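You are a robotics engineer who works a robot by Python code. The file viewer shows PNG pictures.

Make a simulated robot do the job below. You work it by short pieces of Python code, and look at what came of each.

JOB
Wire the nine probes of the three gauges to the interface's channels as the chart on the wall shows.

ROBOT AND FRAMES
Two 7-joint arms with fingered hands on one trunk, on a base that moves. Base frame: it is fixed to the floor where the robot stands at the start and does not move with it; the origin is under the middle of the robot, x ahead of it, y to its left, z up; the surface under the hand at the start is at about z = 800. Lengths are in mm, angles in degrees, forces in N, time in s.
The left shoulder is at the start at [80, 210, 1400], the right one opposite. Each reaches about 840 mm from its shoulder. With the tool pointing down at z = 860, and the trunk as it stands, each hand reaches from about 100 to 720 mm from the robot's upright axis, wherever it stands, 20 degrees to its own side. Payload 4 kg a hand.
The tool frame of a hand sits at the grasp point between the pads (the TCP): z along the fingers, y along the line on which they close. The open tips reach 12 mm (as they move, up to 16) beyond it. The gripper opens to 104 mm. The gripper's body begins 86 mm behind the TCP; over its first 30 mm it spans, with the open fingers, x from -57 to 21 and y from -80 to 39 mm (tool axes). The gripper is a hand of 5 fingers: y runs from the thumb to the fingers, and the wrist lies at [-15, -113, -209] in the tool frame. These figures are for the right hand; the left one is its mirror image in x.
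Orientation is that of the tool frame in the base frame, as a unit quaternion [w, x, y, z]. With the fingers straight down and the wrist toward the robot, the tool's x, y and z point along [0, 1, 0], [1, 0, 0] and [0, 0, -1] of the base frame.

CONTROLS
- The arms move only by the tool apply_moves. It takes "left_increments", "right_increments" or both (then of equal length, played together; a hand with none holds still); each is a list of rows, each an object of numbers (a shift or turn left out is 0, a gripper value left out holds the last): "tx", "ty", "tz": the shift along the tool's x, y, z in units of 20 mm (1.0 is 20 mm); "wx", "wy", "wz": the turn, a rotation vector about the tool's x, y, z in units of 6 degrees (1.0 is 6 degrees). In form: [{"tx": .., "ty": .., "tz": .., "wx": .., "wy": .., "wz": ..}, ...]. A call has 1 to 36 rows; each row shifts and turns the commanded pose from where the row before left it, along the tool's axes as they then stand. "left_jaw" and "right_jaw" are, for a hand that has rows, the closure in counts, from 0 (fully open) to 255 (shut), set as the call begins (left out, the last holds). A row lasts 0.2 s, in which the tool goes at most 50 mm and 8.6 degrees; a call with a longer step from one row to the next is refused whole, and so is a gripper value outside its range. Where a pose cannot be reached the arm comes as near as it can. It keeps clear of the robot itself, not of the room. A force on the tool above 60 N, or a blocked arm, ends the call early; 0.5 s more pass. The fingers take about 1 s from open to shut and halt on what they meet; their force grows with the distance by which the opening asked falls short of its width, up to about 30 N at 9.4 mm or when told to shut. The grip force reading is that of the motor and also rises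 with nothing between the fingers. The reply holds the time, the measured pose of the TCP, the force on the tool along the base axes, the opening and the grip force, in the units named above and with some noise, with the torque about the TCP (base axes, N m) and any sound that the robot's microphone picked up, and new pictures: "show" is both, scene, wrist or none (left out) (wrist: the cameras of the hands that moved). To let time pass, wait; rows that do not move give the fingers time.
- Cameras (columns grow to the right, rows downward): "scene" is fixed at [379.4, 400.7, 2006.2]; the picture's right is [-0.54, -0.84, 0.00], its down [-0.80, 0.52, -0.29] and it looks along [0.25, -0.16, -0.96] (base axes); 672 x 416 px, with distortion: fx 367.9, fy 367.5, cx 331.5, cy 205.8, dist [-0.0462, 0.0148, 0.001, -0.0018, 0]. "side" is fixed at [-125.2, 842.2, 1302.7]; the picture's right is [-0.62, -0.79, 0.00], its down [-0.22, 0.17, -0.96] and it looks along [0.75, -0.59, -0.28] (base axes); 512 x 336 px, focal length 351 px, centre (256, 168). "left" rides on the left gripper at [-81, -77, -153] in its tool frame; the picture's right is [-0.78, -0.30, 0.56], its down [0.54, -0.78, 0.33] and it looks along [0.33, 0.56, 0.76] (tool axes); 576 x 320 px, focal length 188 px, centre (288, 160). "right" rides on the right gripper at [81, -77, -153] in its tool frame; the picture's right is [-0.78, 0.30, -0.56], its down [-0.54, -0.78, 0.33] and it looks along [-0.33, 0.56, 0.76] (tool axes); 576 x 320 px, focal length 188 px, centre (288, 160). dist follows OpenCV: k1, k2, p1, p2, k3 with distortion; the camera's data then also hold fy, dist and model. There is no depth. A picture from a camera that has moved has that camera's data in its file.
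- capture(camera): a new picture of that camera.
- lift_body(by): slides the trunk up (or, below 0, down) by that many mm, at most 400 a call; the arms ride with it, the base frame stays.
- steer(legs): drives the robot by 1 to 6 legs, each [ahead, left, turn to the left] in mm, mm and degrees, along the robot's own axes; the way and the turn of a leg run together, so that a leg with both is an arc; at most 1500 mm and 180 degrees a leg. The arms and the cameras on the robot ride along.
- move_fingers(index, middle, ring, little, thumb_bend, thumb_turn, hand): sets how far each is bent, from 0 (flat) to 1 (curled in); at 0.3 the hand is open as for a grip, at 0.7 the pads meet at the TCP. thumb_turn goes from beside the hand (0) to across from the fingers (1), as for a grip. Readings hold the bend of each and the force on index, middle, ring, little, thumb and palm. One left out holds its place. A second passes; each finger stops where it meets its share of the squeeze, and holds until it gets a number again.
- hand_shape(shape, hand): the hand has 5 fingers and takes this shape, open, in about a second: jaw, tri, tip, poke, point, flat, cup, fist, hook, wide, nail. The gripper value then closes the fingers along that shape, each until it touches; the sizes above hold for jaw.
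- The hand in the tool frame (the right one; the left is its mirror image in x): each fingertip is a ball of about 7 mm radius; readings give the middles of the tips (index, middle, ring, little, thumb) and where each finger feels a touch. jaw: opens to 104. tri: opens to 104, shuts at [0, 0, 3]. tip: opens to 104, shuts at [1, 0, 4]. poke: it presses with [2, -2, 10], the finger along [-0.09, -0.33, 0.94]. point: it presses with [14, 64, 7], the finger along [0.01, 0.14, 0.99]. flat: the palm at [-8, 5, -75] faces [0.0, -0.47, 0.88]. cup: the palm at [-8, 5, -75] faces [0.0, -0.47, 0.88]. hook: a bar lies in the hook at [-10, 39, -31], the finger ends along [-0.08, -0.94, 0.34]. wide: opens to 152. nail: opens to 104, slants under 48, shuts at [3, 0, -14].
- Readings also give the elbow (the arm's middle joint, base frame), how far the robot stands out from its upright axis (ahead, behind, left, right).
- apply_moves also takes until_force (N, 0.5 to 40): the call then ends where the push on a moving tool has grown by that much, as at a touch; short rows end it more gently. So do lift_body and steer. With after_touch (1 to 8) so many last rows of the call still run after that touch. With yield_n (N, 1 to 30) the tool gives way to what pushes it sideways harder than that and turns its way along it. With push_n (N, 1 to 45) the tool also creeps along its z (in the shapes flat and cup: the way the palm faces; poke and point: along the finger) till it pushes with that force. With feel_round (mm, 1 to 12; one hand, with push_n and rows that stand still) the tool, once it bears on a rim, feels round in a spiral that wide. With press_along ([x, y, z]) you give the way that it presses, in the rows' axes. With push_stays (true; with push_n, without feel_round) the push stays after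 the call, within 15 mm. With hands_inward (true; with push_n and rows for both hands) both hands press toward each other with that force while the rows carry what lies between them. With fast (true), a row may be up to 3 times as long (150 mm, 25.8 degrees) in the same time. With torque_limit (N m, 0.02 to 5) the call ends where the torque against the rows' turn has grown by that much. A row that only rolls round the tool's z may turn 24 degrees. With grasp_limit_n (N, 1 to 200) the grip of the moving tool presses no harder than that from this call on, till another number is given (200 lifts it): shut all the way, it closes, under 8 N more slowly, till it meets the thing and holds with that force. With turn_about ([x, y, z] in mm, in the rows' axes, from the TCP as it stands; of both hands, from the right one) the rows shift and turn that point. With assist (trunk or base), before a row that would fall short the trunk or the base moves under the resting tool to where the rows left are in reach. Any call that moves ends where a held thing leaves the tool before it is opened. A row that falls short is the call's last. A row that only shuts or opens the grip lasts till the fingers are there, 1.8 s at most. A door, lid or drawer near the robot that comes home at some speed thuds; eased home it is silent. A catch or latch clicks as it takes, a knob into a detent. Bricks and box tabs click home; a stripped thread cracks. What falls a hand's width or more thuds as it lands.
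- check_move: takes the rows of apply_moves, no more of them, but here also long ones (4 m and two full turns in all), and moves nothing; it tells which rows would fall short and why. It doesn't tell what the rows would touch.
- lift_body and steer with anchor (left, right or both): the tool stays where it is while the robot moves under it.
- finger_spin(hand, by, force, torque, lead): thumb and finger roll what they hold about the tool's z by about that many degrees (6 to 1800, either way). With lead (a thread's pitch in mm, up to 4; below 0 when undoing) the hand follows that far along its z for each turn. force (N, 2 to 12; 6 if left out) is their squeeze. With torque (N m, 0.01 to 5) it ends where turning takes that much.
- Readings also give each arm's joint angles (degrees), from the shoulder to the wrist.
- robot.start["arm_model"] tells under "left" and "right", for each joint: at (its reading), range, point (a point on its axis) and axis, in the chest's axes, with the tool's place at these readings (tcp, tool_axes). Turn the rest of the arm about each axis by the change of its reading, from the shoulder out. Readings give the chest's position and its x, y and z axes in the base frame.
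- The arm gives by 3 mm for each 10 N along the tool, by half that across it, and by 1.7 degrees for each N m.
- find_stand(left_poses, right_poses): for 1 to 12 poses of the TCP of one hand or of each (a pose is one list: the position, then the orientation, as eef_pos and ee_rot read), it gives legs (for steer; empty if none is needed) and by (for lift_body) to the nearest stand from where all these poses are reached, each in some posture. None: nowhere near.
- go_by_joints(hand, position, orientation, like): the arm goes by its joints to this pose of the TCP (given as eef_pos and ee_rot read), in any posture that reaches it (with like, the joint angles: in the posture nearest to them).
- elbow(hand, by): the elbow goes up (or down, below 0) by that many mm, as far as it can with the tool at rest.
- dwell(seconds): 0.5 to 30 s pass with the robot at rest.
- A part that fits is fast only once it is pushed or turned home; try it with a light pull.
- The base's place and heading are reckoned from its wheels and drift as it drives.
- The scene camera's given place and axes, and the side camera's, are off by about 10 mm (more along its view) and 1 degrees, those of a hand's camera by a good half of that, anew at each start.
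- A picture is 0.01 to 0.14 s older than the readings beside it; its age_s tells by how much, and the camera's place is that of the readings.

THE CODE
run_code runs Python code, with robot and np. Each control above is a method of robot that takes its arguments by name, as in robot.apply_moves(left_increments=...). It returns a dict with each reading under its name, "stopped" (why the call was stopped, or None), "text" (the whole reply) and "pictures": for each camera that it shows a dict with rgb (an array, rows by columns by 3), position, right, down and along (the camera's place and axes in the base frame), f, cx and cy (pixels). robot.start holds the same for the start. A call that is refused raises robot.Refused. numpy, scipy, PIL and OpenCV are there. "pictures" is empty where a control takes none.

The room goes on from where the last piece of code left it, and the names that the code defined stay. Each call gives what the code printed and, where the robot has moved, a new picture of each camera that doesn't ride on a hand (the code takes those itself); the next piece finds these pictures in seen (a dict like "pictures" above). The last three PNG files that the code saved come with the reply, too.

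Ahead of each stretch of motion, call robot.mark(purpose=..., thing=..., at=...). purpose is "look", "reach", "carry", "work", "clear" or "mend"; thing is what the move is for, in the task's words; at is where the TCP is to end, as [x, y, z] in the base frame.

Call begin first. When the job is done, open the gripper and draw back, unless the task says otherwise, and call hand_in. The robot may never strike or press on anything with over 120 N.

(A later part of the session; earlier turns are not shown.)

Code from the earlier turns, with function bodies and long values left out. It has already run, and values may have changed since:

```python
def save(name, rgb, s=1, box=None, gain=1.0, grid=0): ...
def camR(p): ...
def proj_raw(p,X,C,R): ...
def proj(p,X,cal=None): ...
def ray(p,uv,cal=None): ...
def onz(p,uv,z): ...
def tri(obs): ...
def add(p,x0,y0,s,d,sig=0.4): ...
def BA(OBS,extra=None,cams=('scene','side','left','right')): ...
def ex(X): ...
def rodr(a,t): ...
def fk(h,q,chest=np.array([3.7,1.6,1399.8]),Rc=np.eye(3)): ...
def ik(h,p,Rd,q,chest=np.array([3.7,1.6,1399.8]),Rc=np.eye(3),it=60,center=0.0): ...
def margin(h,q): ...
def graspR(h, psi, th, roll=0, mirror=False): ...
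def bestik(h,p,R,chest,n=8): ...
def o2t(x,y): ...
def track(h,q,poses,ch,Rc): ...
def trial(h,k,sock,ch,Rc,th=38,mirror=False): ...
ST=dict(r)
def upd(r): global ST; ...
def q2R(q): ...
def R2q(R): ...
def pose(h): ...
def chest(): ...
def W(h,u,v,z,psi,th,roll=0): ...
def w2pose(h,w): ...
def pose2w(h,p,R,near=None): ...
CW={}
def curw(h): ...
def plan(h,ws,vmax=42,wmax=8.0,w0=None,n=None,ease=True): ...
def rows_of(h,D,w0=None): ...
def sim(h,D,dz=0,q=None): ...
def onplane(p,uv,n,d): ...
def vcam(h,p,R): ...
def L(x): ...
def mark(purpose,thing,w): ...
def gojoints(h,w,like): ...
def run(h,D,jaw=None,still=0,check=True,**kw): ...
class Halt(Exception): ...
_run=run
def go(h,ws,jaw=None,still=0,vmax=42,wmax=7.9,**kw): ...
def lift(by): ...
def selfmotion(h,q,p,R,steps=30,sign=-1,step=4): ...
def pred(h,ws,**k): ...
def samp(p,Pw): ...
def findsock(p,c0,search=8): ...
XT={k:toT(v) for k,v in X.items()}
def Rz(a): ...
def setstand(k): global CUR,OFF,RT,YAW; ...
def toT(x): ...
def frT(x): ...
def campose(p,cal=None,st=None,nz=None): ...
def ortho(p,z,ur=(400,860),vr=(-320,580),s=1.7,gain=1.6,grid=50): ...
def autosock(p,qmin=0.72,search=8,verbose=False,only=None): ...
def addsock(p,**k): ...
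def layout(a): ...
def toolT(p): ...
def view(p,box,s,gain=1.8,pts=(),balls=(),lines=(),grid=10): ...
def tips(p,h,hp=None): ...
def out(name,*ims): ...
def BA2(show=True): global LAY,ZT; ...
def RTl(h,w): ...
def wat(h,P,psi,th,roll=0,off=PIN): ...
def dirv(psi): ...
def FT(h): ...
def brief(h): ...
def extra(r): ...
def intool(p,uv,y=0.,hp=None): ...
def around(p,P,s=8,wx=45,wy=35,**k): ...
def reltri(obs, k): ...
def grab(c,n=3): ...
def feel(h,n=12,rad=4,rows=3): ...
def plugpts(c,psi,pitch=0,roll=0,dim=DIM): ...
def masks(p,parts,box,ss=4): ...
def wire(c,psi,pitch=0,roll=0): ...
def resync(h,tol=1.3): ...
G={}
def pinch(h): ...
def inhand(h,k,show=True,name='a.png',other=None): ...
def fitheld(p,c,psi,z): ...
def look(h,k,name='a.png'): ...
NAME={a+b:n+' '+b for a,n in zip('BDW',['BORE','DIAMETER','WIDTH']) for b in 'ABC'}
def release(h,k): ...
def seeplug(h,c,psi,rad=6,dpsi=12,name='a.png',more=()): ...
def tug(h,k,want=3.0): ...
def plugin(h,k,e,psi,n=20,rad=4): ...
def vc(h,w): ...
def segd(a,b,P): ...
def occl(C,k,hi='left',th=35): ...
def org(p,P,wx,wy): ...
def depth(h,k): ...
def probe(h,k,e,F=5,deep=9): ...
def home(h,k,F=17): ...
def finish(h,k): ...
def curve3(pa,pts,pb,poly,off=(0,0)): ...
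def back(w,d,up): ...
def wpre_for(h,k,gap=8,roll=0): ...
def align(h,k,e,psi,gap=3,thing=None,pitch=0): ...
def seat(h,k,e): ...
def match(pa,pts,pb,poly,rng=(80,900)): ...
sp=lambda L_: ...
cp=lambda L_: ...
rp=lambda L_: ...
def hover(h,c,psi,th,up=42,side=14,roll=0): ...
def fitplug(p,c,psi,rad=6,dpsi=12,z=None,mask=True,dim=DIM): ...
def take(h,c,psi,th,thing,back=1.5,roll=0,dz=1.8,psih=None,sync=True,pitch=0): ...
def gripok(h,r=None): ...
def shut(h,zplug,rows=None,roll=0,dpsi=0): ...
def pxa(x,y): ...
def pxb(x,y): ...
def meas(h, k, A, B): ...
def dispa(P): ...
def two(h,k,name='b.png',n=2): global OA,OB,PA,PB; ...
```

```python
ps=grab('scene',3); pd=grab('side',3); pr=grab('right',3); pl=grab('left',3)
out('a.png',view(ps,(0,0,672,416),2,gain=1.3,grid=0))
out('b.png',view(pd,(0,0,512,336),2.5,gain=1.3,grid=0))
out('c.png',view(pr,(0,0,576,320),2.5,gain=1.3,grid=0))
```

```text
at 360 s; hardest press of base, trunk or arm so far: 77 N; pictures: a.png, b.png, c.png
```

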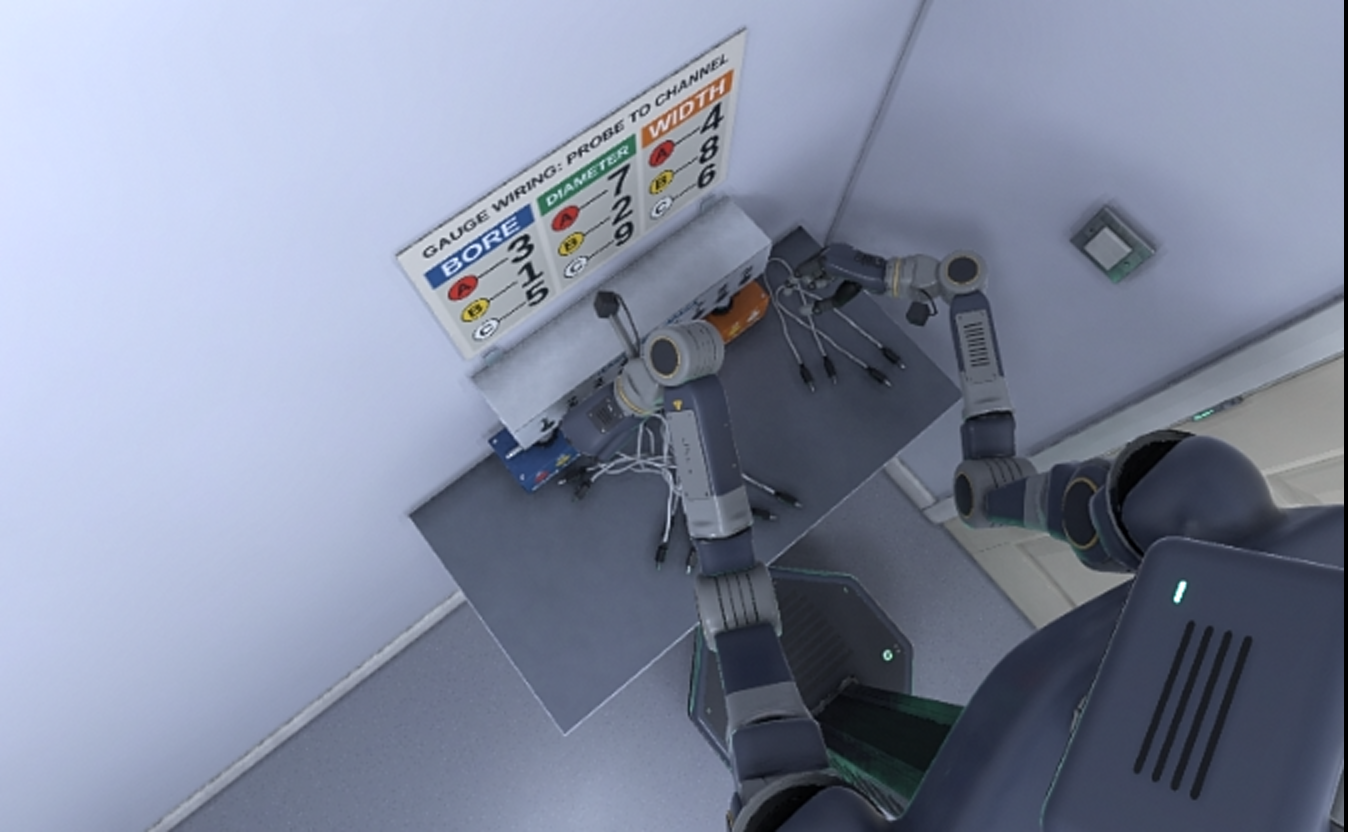

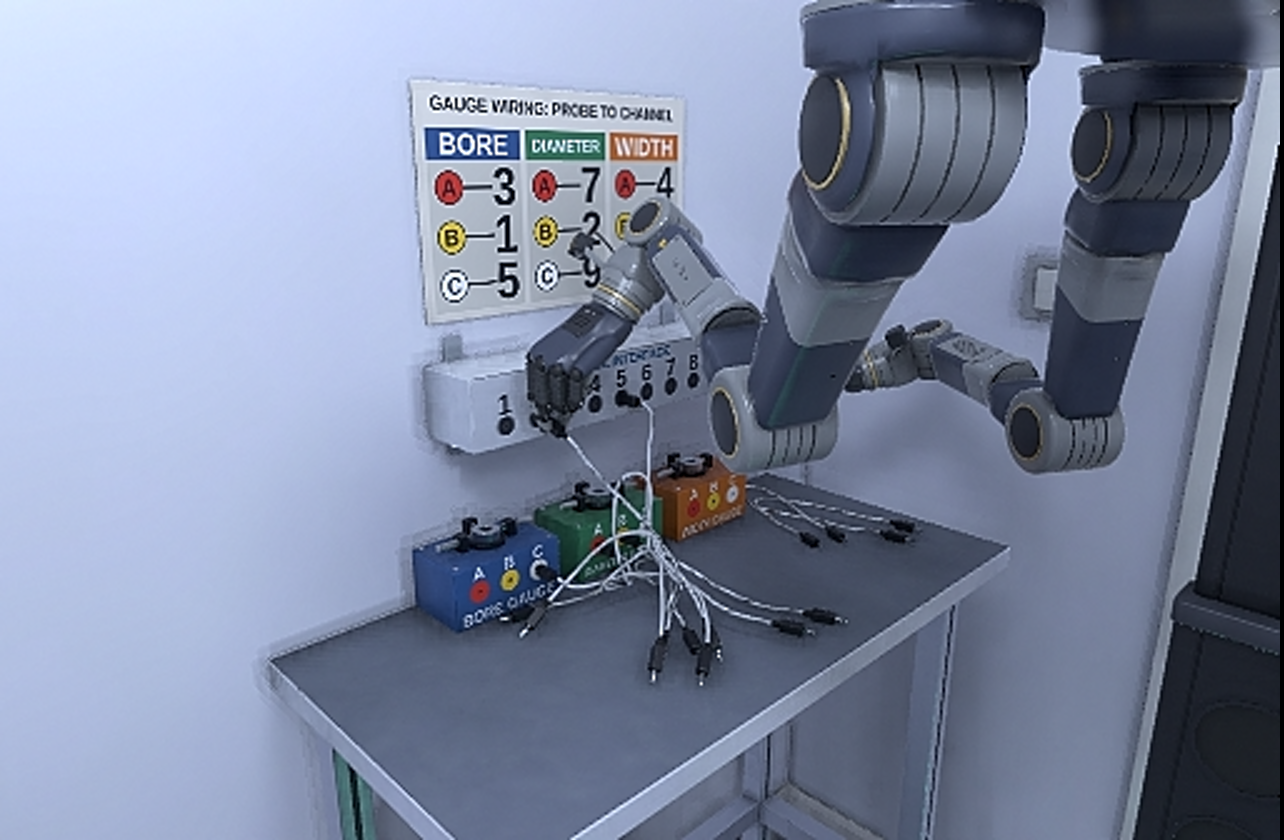

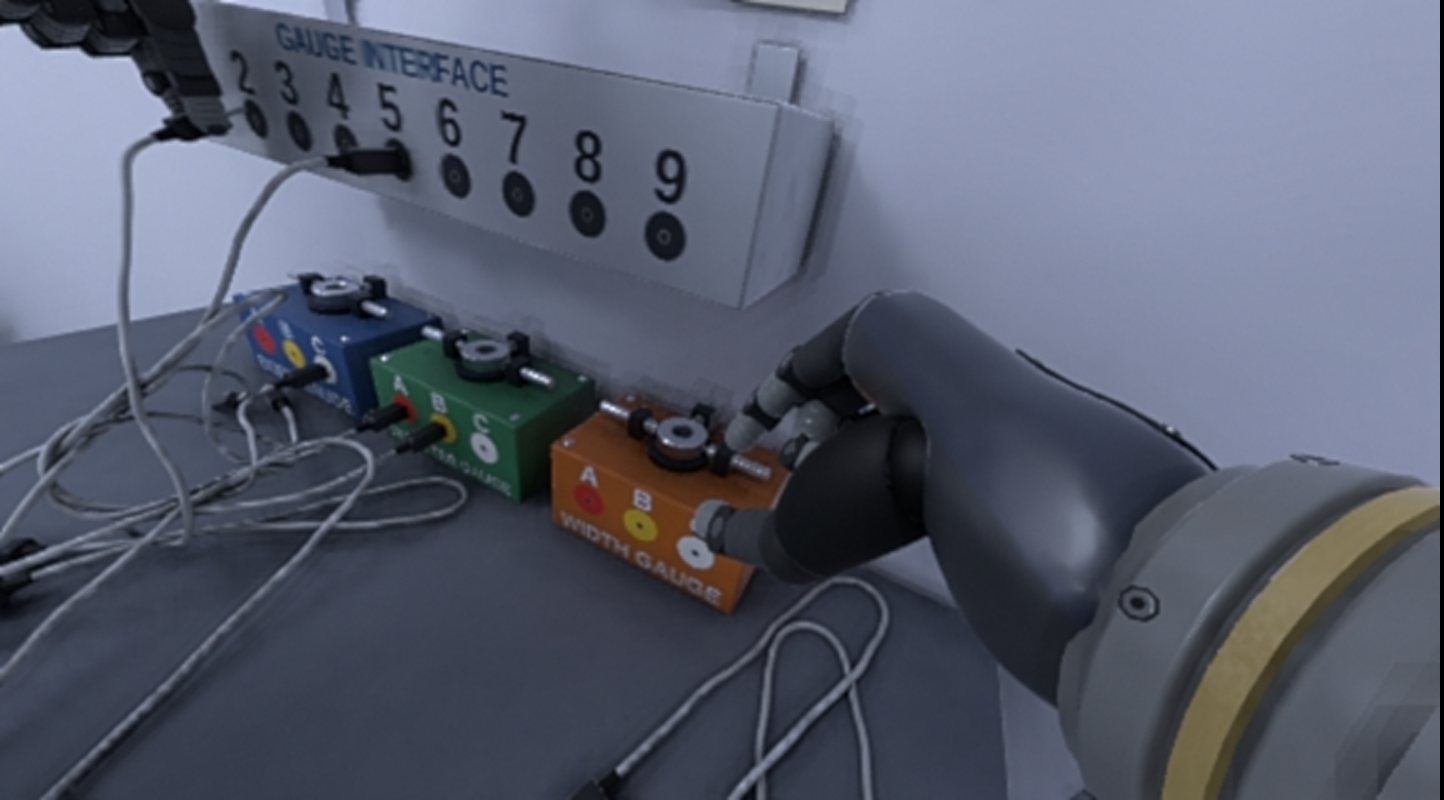

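```python
two('left','I2')
e,ps_,pt_=meas('left','I2',[(670,86),(615,76),(170,345)],[(1490,232),(1445,205),(880,305)])
brief('left')
```

```text
model hole A [670.  85.] touch [-1.2, 4.3, 4.2] [-0.8, -8.1, 3.6]
tip [-3.1  1.4  2.6] res [ 0.5  0.  -0.4 -0.1] psi -1.0 pitch 14.5
left w [ 716.6  263.4 1033.5   -0.1   12.6   -0.1] dcmd [-1.5 -1.4 -1.6 -0.3 -0.  -0.2] F [-0.3 -0.4 -1.4] wid 4.2 gf 13.4 q [ -32   46    6   67  -47 -113  103] elb [ 413  267 1105] cz 1327.2
at 365 s; hardest press of base, trunk or arm so far: 77 N; pictures: b.png
```

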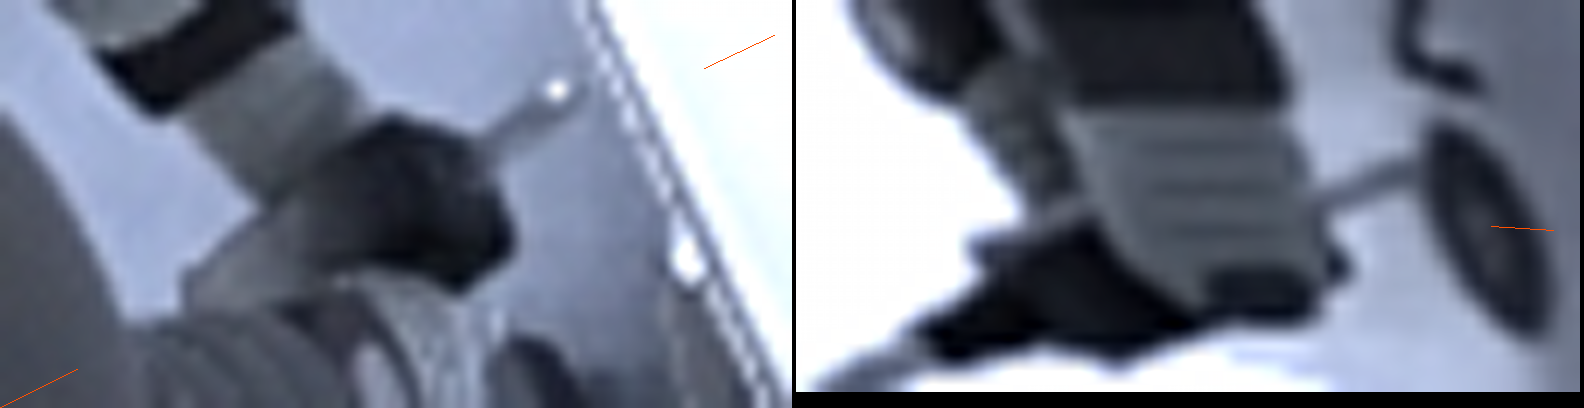

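```python
e,ps_,pt_=meas('left','I2',[(670,85),(590,78),(175,350)],[(1490,232),(1440,162),(905,345)])
t,R=pose('left'); P=toT(t+R@pinch('left')); print('pinch rel',P-XT['I2'])
e=np.array(e); e[2]+=0.6
w0=CW['left'].copy(); gap=-e[0]
mark('work','plug into '+NAME['I2'],w0+[gap+15,0,0,0,0,0])
d0=depth('left','I2')
D=np.array([w0+[gap*0.2,-e[1]*0.7,-e[2]*0.7,0,0,0]]+[w0+[x,-e[1],-e[2]-0.3,0,0,0] for x in [gap*0.5,gap+0.5,gap+2,gap+3.5,gap+5]])
r=_run('left',D,until_force=4,check=False); print('tip depth',depth('left','I2')-d0-gap)
two('left','I2',n=1)
```

```text
tip [-4.  -0.5  7.3] res [ 1.3  0.1 -1.1 -0.3] psi -3.6 pitch 23.2
pinch rel [-29.3   1.2  -1.8]
   > stopped in row 6 (left hand): the force on the tool changed by as much as was asked; the commanded pose now lies on the row's line, as far along as the tool got
left w [ 724.3  263.8 1024.7   -0.2   12.6   -0.2] dcmd [0. 0. 0. 0. 0. 0.] F [-0.8  0.4 -0.3] wid 3.6 gf 27.1 q [ -32   46    6   64  -46 -111  104] elb [ 411  270 1107] cz 1327.2
tip depth 3.282456209670954
model hole A [679.  79.] touch [-1.1, 5.2, 4.3] [-0.7, -8.1, 2.6]
at 370 s; hardest press of base, trunk or arm so far: 77 N; pictures: scene, side, b.png
```

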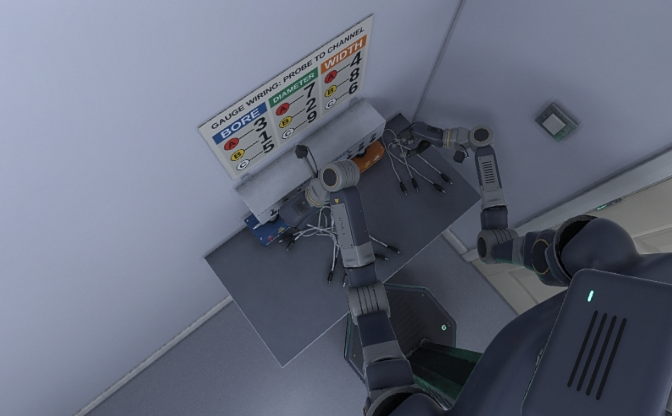

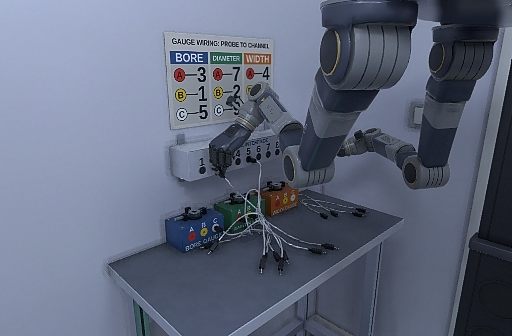

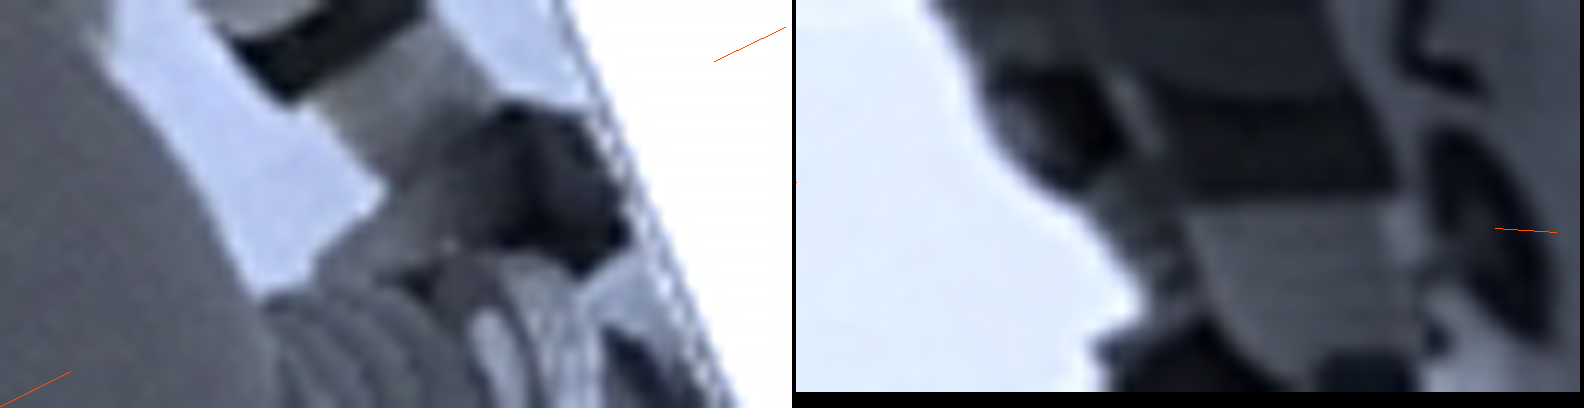

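```python
w0=CW['left'].copy()
D=np.array([w0+[a,-0.3*b/10,b,0,0,0] for a,b in [(0.5,2.5),(1,5),(1.8,7.5),(3,9.5),(4.5,10.5),(6,11)]])
r=_run('left',D,until_force=9,check=False); print('pinch at',depth('left','I2'))
two('left','I2',n=1)
```

```text
left w [ 726.7  264.5 1032.     0.1   12.    -0.1] dcmd [-3.6  1.  -3.7  0.4 -0.7  0.1] F [-8.6  1.2 -4.3] wid 2.3 gf 30.0 q [ -31   48    6   63  -46 -112  104] elb [ 416  267 1112] cz 1328.8
pinch at -19.559197182852017
model hole A [667.  79.] touch [-0.9, 4.2, 4.7] [1.2, -8.5, 2.9]
at 375 s; hardest press of base, trunk or arm so far: 77 N; pictures: scene, side, b.png
```

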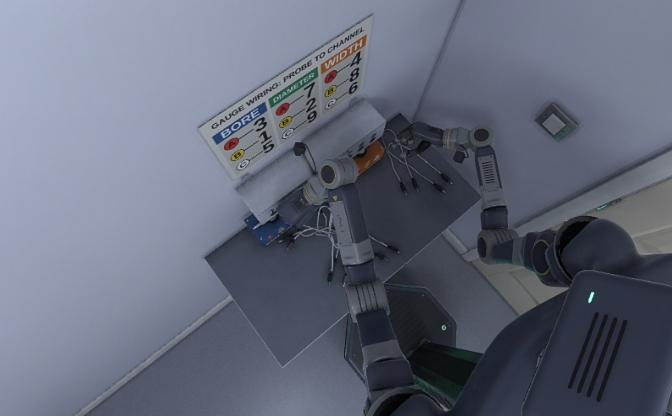

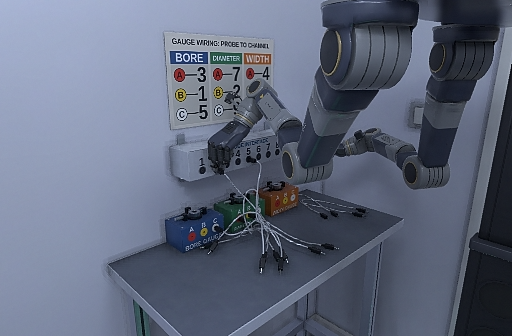

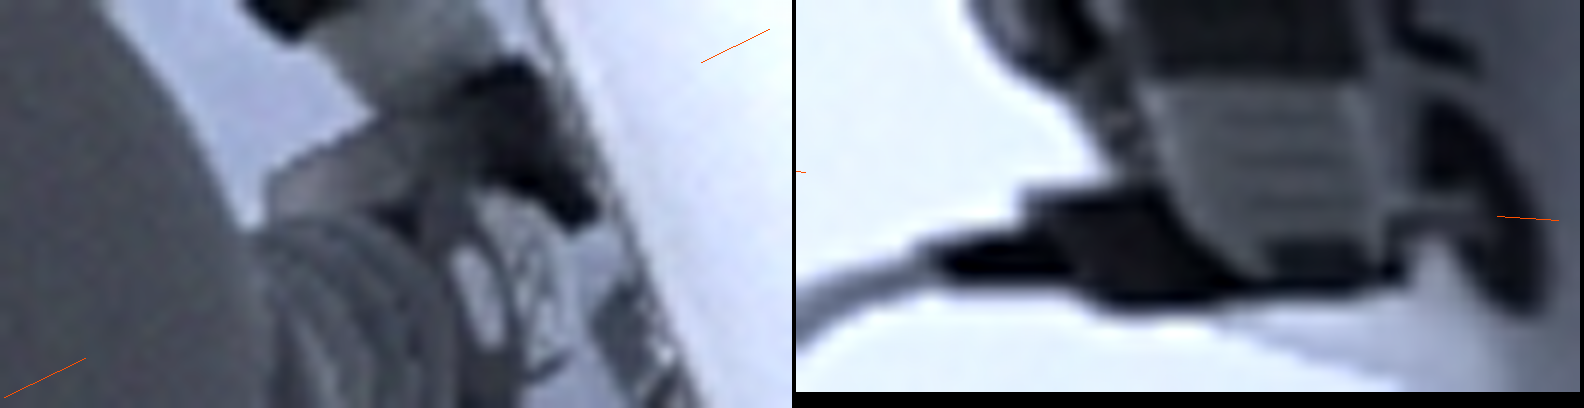

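```python
w0=CW['left'].copy()
D=np.array([w0+[a,-0.5,b,0,0,0] for a,b in [(0,1.5),(0.5,3),(2,3.5),(3.5,3.3),(5,3)]])
r=_run('left',D,until_force=7,check=False); print('pinch at',depth('left','I2'))
two('left','I2',n=1)
```

```text
left w [ 732.2  261.6 1037.5   -0.1   12.3   -0.1] dcmd [-3.1 -1.4 -1.2  0.1 -0.3  0.1] F [-9.  -0.3 -1.7] wid 2.3 gf 30.2 q [ -31   49    6   62  -46 -112  104] elb [ 421  262 1116] cz 1328.9
pinch at -13.410551694650508
model hole A [662.  82.] touch [-1.2, 6.4, 3.4] [-1.4, -7.5, 2.5]
at 376 s; hardest press of base, trunk or arm so far: 77 N; pictures: scene, side, b.png
```

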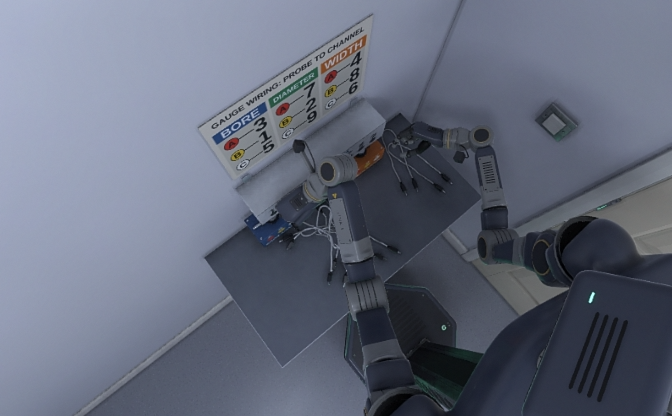

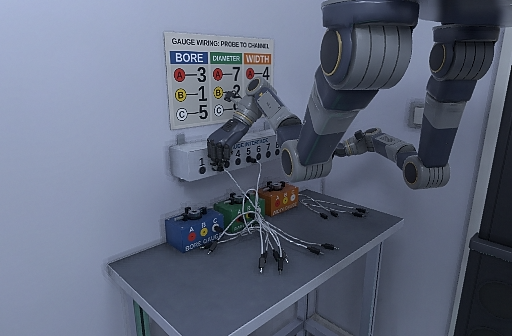

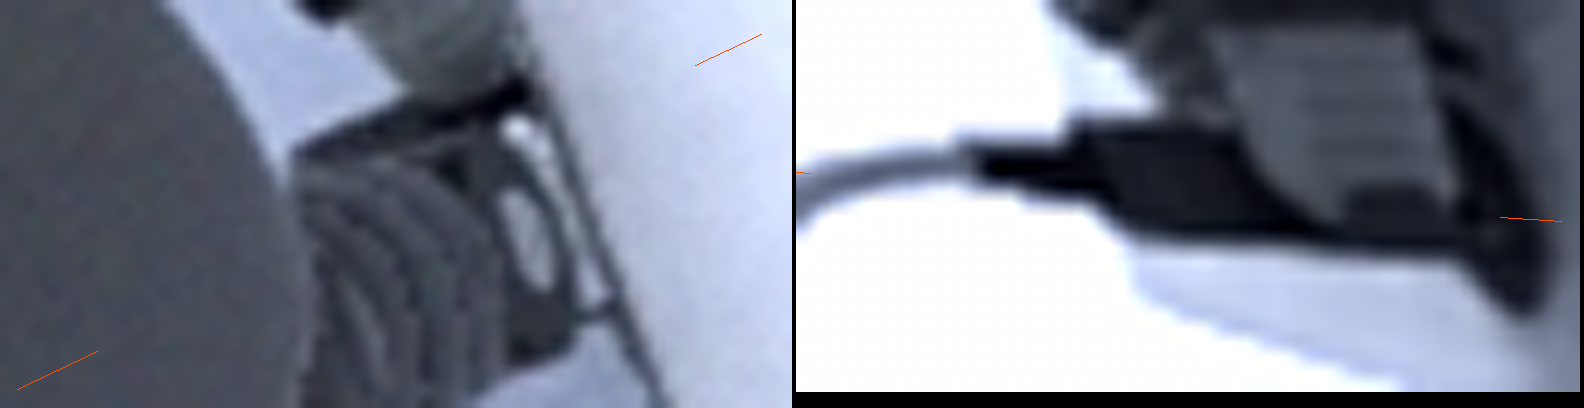

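```python
s=home('left','I2',F=12); print(s)
if s:
    tug('left','I2')
two('left','I2',n=1)
```

```text
> heard: snap
   > stopped in row 9 (left hand): the force on the tool changed by as much as was asked; the commanded pose now lies on the row's line, as far along as the tool got
left w [ 740.   261.9 1037.4    0.1   12.1    0. ] dcmd [0. 0. 0. 0. 0. 0.] F [-7.4 -1.3 -0.7] wid 2.3 gf 30.2 q [ -30   50    6   59  -46 -110  104] elb [ 428  264 1124] cz 1328.3
home: pinch at -7.6 F [-7.4 -1.3 -0.7]
True
left w [ 739.4  262.7 1036.4    0.1   12.9   -0.2] dcmd [ 5.6  0.8 -1.  -0.   0.8 -0.3] F [ 4.4 -0.9 -2.2] wid 2.3 gf 29.8 q [ -31   49    6   61  -46 -111  104] elb [ 423  262 1112] cz 1328.3
tug 6.1 F 4.4 moved -0.5
model hole A [652.  94.] touch [-1.0, 7.2, 4.6] [1.3, -7.1, 1.2]
at 379 s; hardest press of base, trunk or arm so far: 77 N; pictures: scene, side, b.png
```

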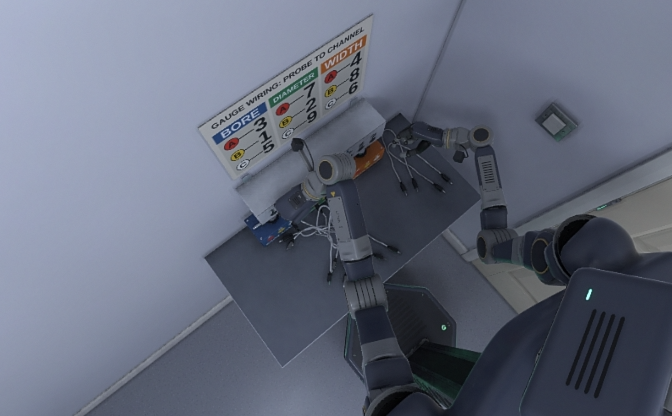

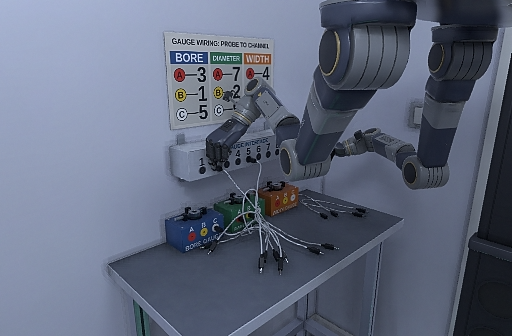

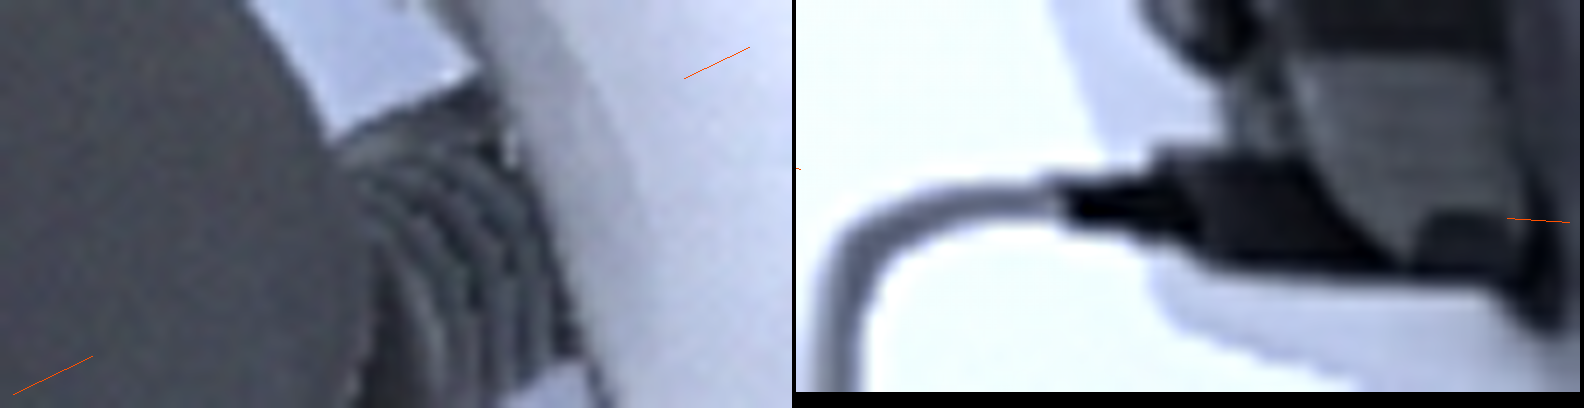

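```python
release('left','I2')
resync('left')
print('right cam',campose(pr)[0], campose(pr)[1][:,2])
w0=CW['left']
ws=[w0+[-22,0,20,0,3,0], W('left',670,300,1075,-25,25,5), W('left',660,400,1020,-70,30,18), W('left',680,450,959,-100,33,25)]
o=pred('left',ws)
for a in o: print(a)
```

```text
released 27.2 [ 1.  -0.   0.4] None
right cam [ 549.7 -160.2 1082.3] [ 0.8  0.3 -0.5]
 pred left n 16 q [  3.9  23.9  51.   73.1  51.1 -89.4 -59.2] err 0.0 minmargin 4 elb [ 351.5  364.  1049.8] elb vmin 252 elb zmin 1029 wrist [ 531.2  604.8 1062.6]
(array([ -34.5,   47.3,   11.2,   67.6,  -51.4, -111. ,  101. ]), np.float64(0.028948761074178302), array([ 409.4,  251.6, 1110.9]), array([ 655.4,  150.1, 1250.9]))
(array([ -40.2,   40.2,   14.9,   82.1,  -55.7, -109.5,   95.1]), np.float64(0.029488541705923858), array([ 374.4,  252.6, 1087.4]), array([ 604.2,  159.7, 1257.6]))
(array([ -43.8,   34.4,   18.4,   92. ,  -56.2, -104.7,   87.8]), np.float64(0.02327297694903887), array([ 347.6,  261. , 1070.7]), array([ 569.7,  178.8, 1255.9]))
(array([-46. ,  29. ,  21.3, 100.2, -53.9, -99.6,  81. ]), np.float64(0.018485336482738906), array([ 325.3,  274. , 1057.5]), array([ 542.7,  201.9, 1252.3]))
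(array([-46.6,  23.6,  23.8, 106.9, -49.2, -94. ,  74.6]), np.float64(0.01504245210967591), array([ 306.2,  291.1, 1046.9]), array([ 521.6,  228.6, 1247.1]))
(array([-45.5,  17.8,  26. , 112.3, -42.4, -87.7,  68.3]), np.float64(0.011896570436820318), array([ 286.9,  312.4, 1038. ]), array([ 505. ,  259.2, 1238.1]))
(array([-43.1,  11.4,  28.2, 116.4, -33.5, -80.1,  61.9]), np.float64(0.008863708320486026), array([ 265.1,  336.2, 1031.6]), array([ 491.2,  293.2, 1225.1]))
(array([-39.4,   5. ,  30.8, 118.8, -22.5, -71.4,  54.2]), np.float64(0.006274268185754445), array([ 241.3,  358.1, 1028.9]), array([ 480.2,  329.7, 1209.1]))
(array([-35.2,  -0.4,  34.2, 119.2,  -9.1, -62.4,  43.5]), np.float64(0.004416895892382932), array([ 219.1,  373.3, 1029.4]), array([ 472.4,  368. , 1191.4]))
(array([-31.3,  -3.7,  38.6, 117.3,   7.3, -55.2,  28.2]), np.float64(0.003125181443186912), array([ 204.4,  379.2, 1030.9]), array([ 468. ,  407.2, 1172.8]))
(array([-28.2,  -4.2,  44.3, 113.4,  25.6, -52.7,   8.7]), np.float64(0.0022251526941664715), array([ 202.2,  376.5, 1031.1]), array([ 467.5,  446.2, 1154.4]))
(array([-25.1,  -1.2,  50.3, 107.7,  41.6, -56.8, -11.5]), np.float64(0.0025771782020040652), array([ 216.9,  365.9, 1029.6]), array([ 472. ,  484.2, 1136.1]))
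(array([-19.9,   5.4,  54.9,  99.9,  50.7, -66.2, -29.4]), np.float64(0.005589816933789277), array([ 250.9,  350.8, 1029.4]), array([ 482.8,  521.3, 1116.2]))
(array([-11.6,  13.6,  56.4,  90.2,  52.9, -77.4, -43.7]), np.float64(0.009926981030477119), array([ 296. ,  343.6, 1035. ]), array([ 499.2,  556.9, 1095. ]))
(array([ -1.4,  21.1,  54. ,  78.8,  51.6, -86.5, -55. ]), np.float64(0.013212344730496135), array([ 337.5,  353.4, 1045.1]), array([ 520.4,  590.5, 1072.8]))
(array([  3.9,  23.9,  51. ,  73.1,  51.1, -89.4, -59.2]), np.float64(0.01381619392537546), array([ 351.5,  364. , 1049.8]), array([ 531.2,  604.8, 1062.6]))
at 381 s; hardest press of base, trunk or arm so far: 77 N; pictures: scene, side
```

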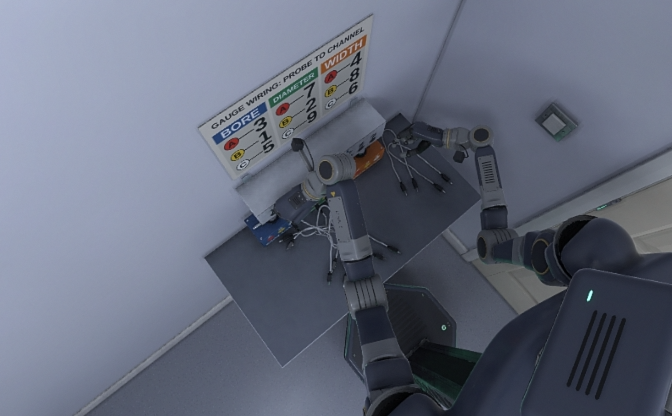

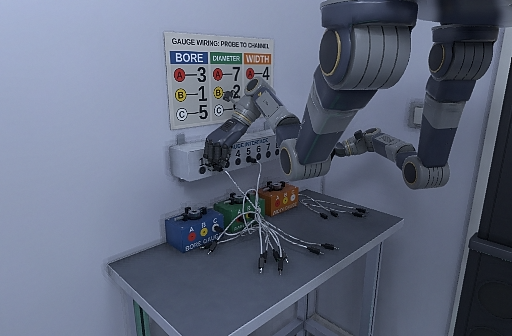

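```python
wl=W('left',680,450,959,-100,33,25)
mark('clear','plug in '+NAME['I2'],wl)
D=plan('left',ws)
r=_run('left',D[:9]); 
if r['stopped']: raise Halt(r['stopped'])
pA=grab('left',2)
r=_run('left',D[9:])
pB=grab('left',3); ps=grab('scene',4); pd=grab('side',3); pr=grab('right',3)
out('a.png',view(pA,(0,0,576,320),2.6,gain=1.5,grid=0))
out('b.png',view(pB,(0,0,576,320),2.6,gain=1.5,grid=0))
out('c.png',ortho(ps,815,ur=(420,800),vr=(-20,420),s=2.6,gain=1.7))
```

```text
left w [ 658.5  365.3 1048.9  -54.1   28.7   13.7] dcmd [-2.8  0.1  3.   0.   0.2  0.2] F [-0.1 -0.2  0. ] wid 27.2 gf 0.0 q [-20  -1  18 120 -10 -63  44] elb [ 218  378 1029] cz 1329.9
left w [ 676.9  452.   961.8 -100.2   33.1   25.4] dcmd [-3.1  2.   2.8 -0.2  0.1  0.4] F [0.4 0.6 0.3] wid 27.2 gf 0.1 q [ 10  20  41  75  57 -87 -57] elb [ 331  374 1043] cz 1329.6
at 385 s; hardest press of base, trunk or arm so far: 77 N; pictures: scene, side, a.png, b.png, c.png
```

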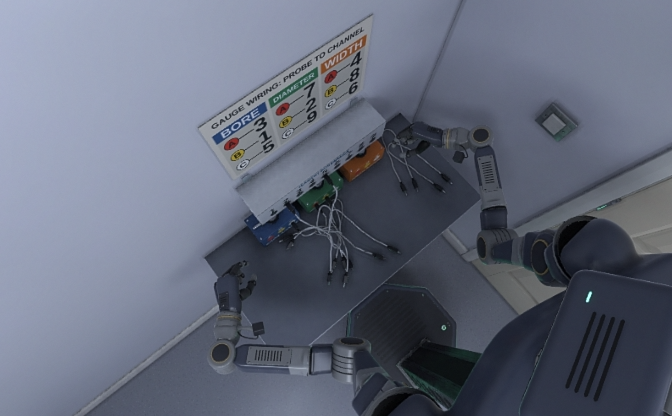

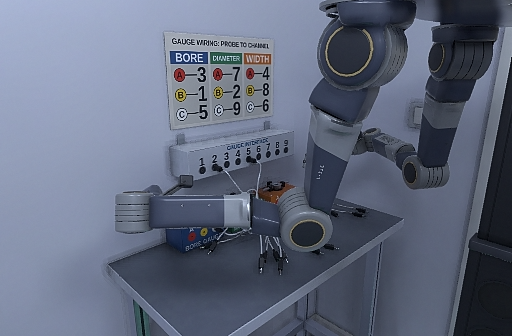

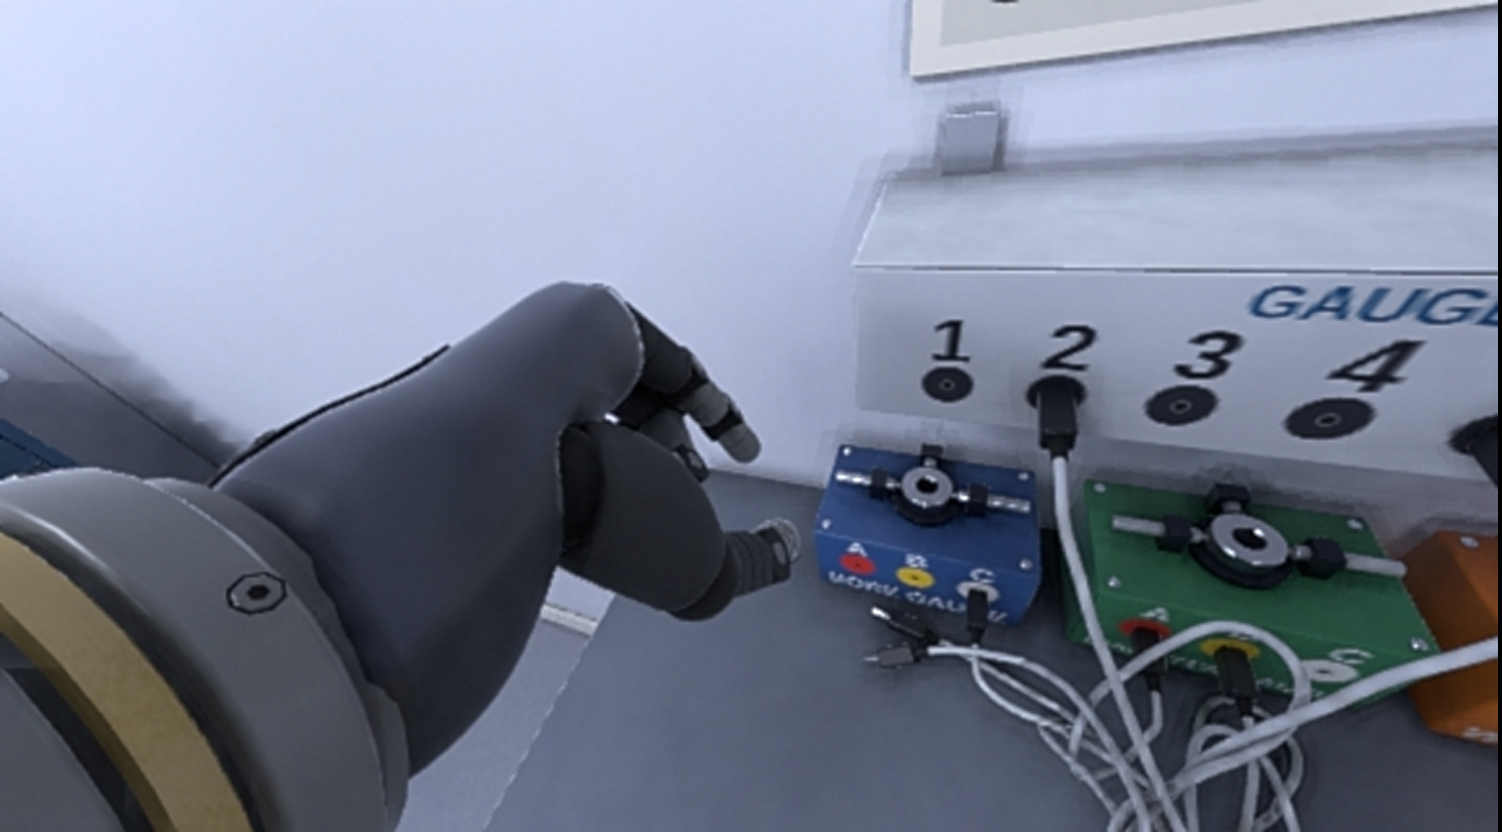

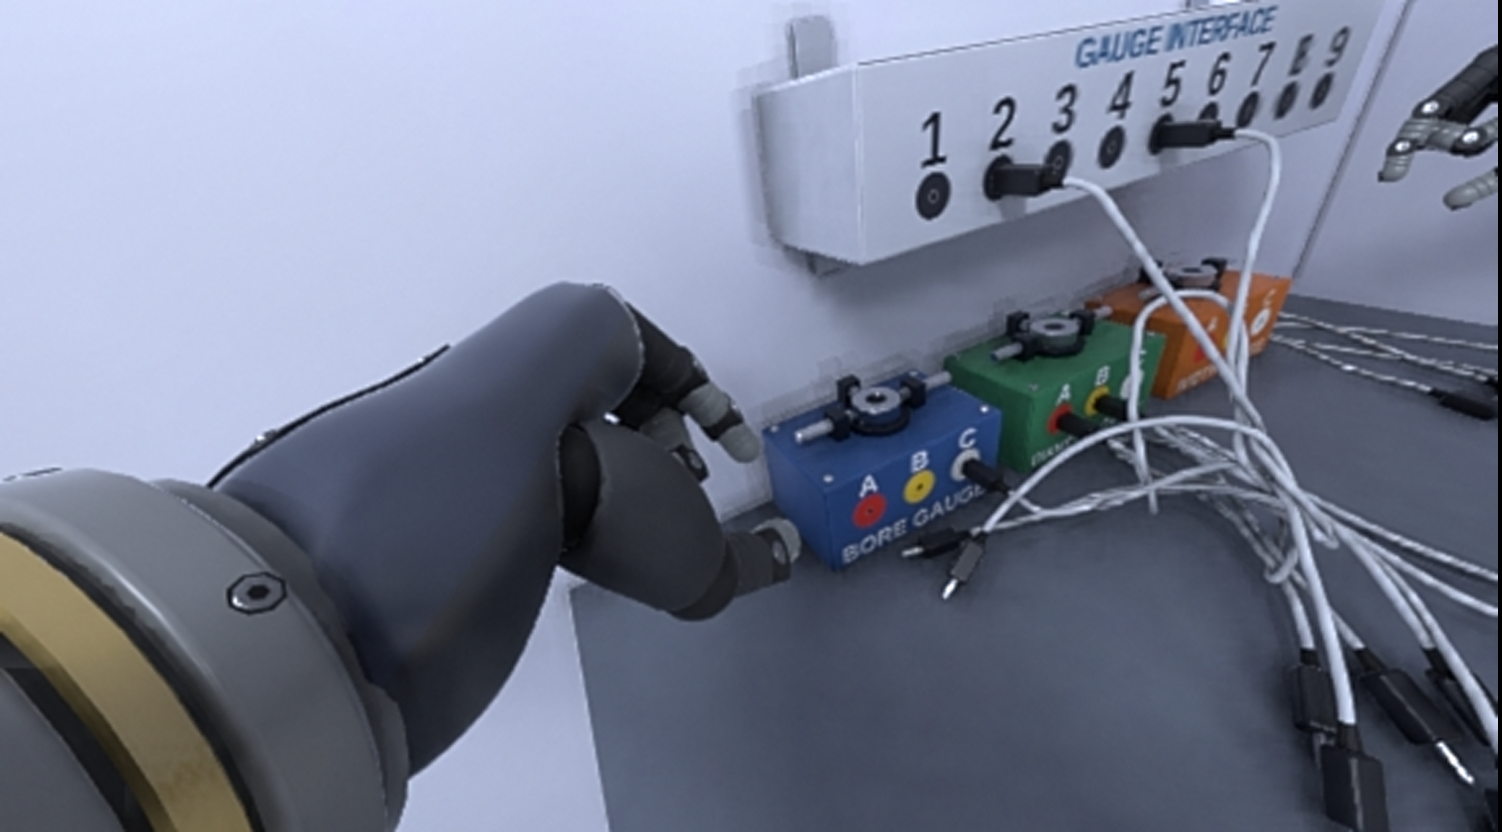

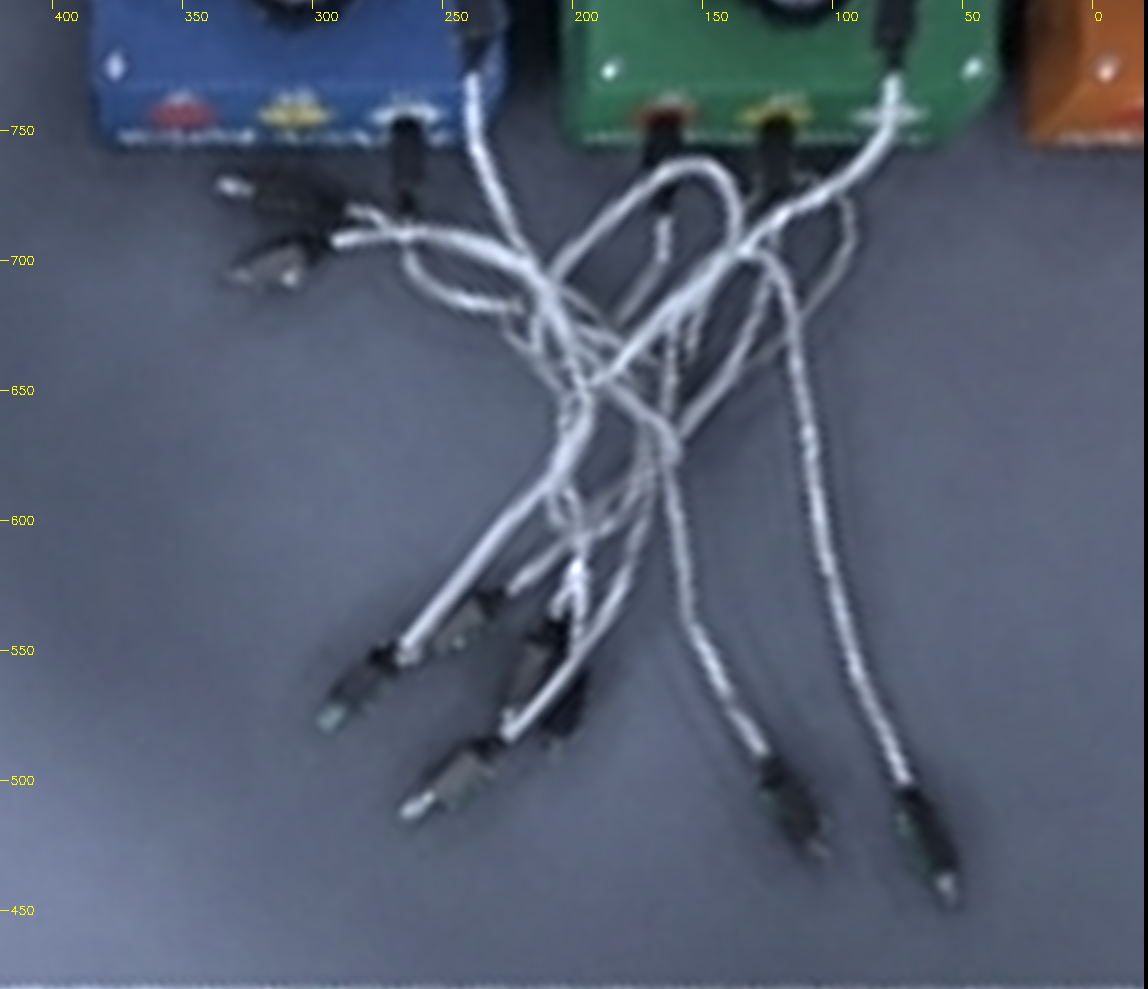

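```python
pB=grab('left',8); pr=grab('right',8); ps=grab('scene',12)
out('a.png',view(pB,(340,80,576,320),5.5,gain=1.5,grid=20))
out('b.png',view(pr,(0,90,200,320),5.5,gain=2.2,grid=20))
out('c.png',view(pA,(320,200,540,320),7,gain=1.5,grid=20))
```

```text
at 385 s; hardest press of base, trunk or arm so far: 77 N; pictures: a.png, b.png, c.png
```

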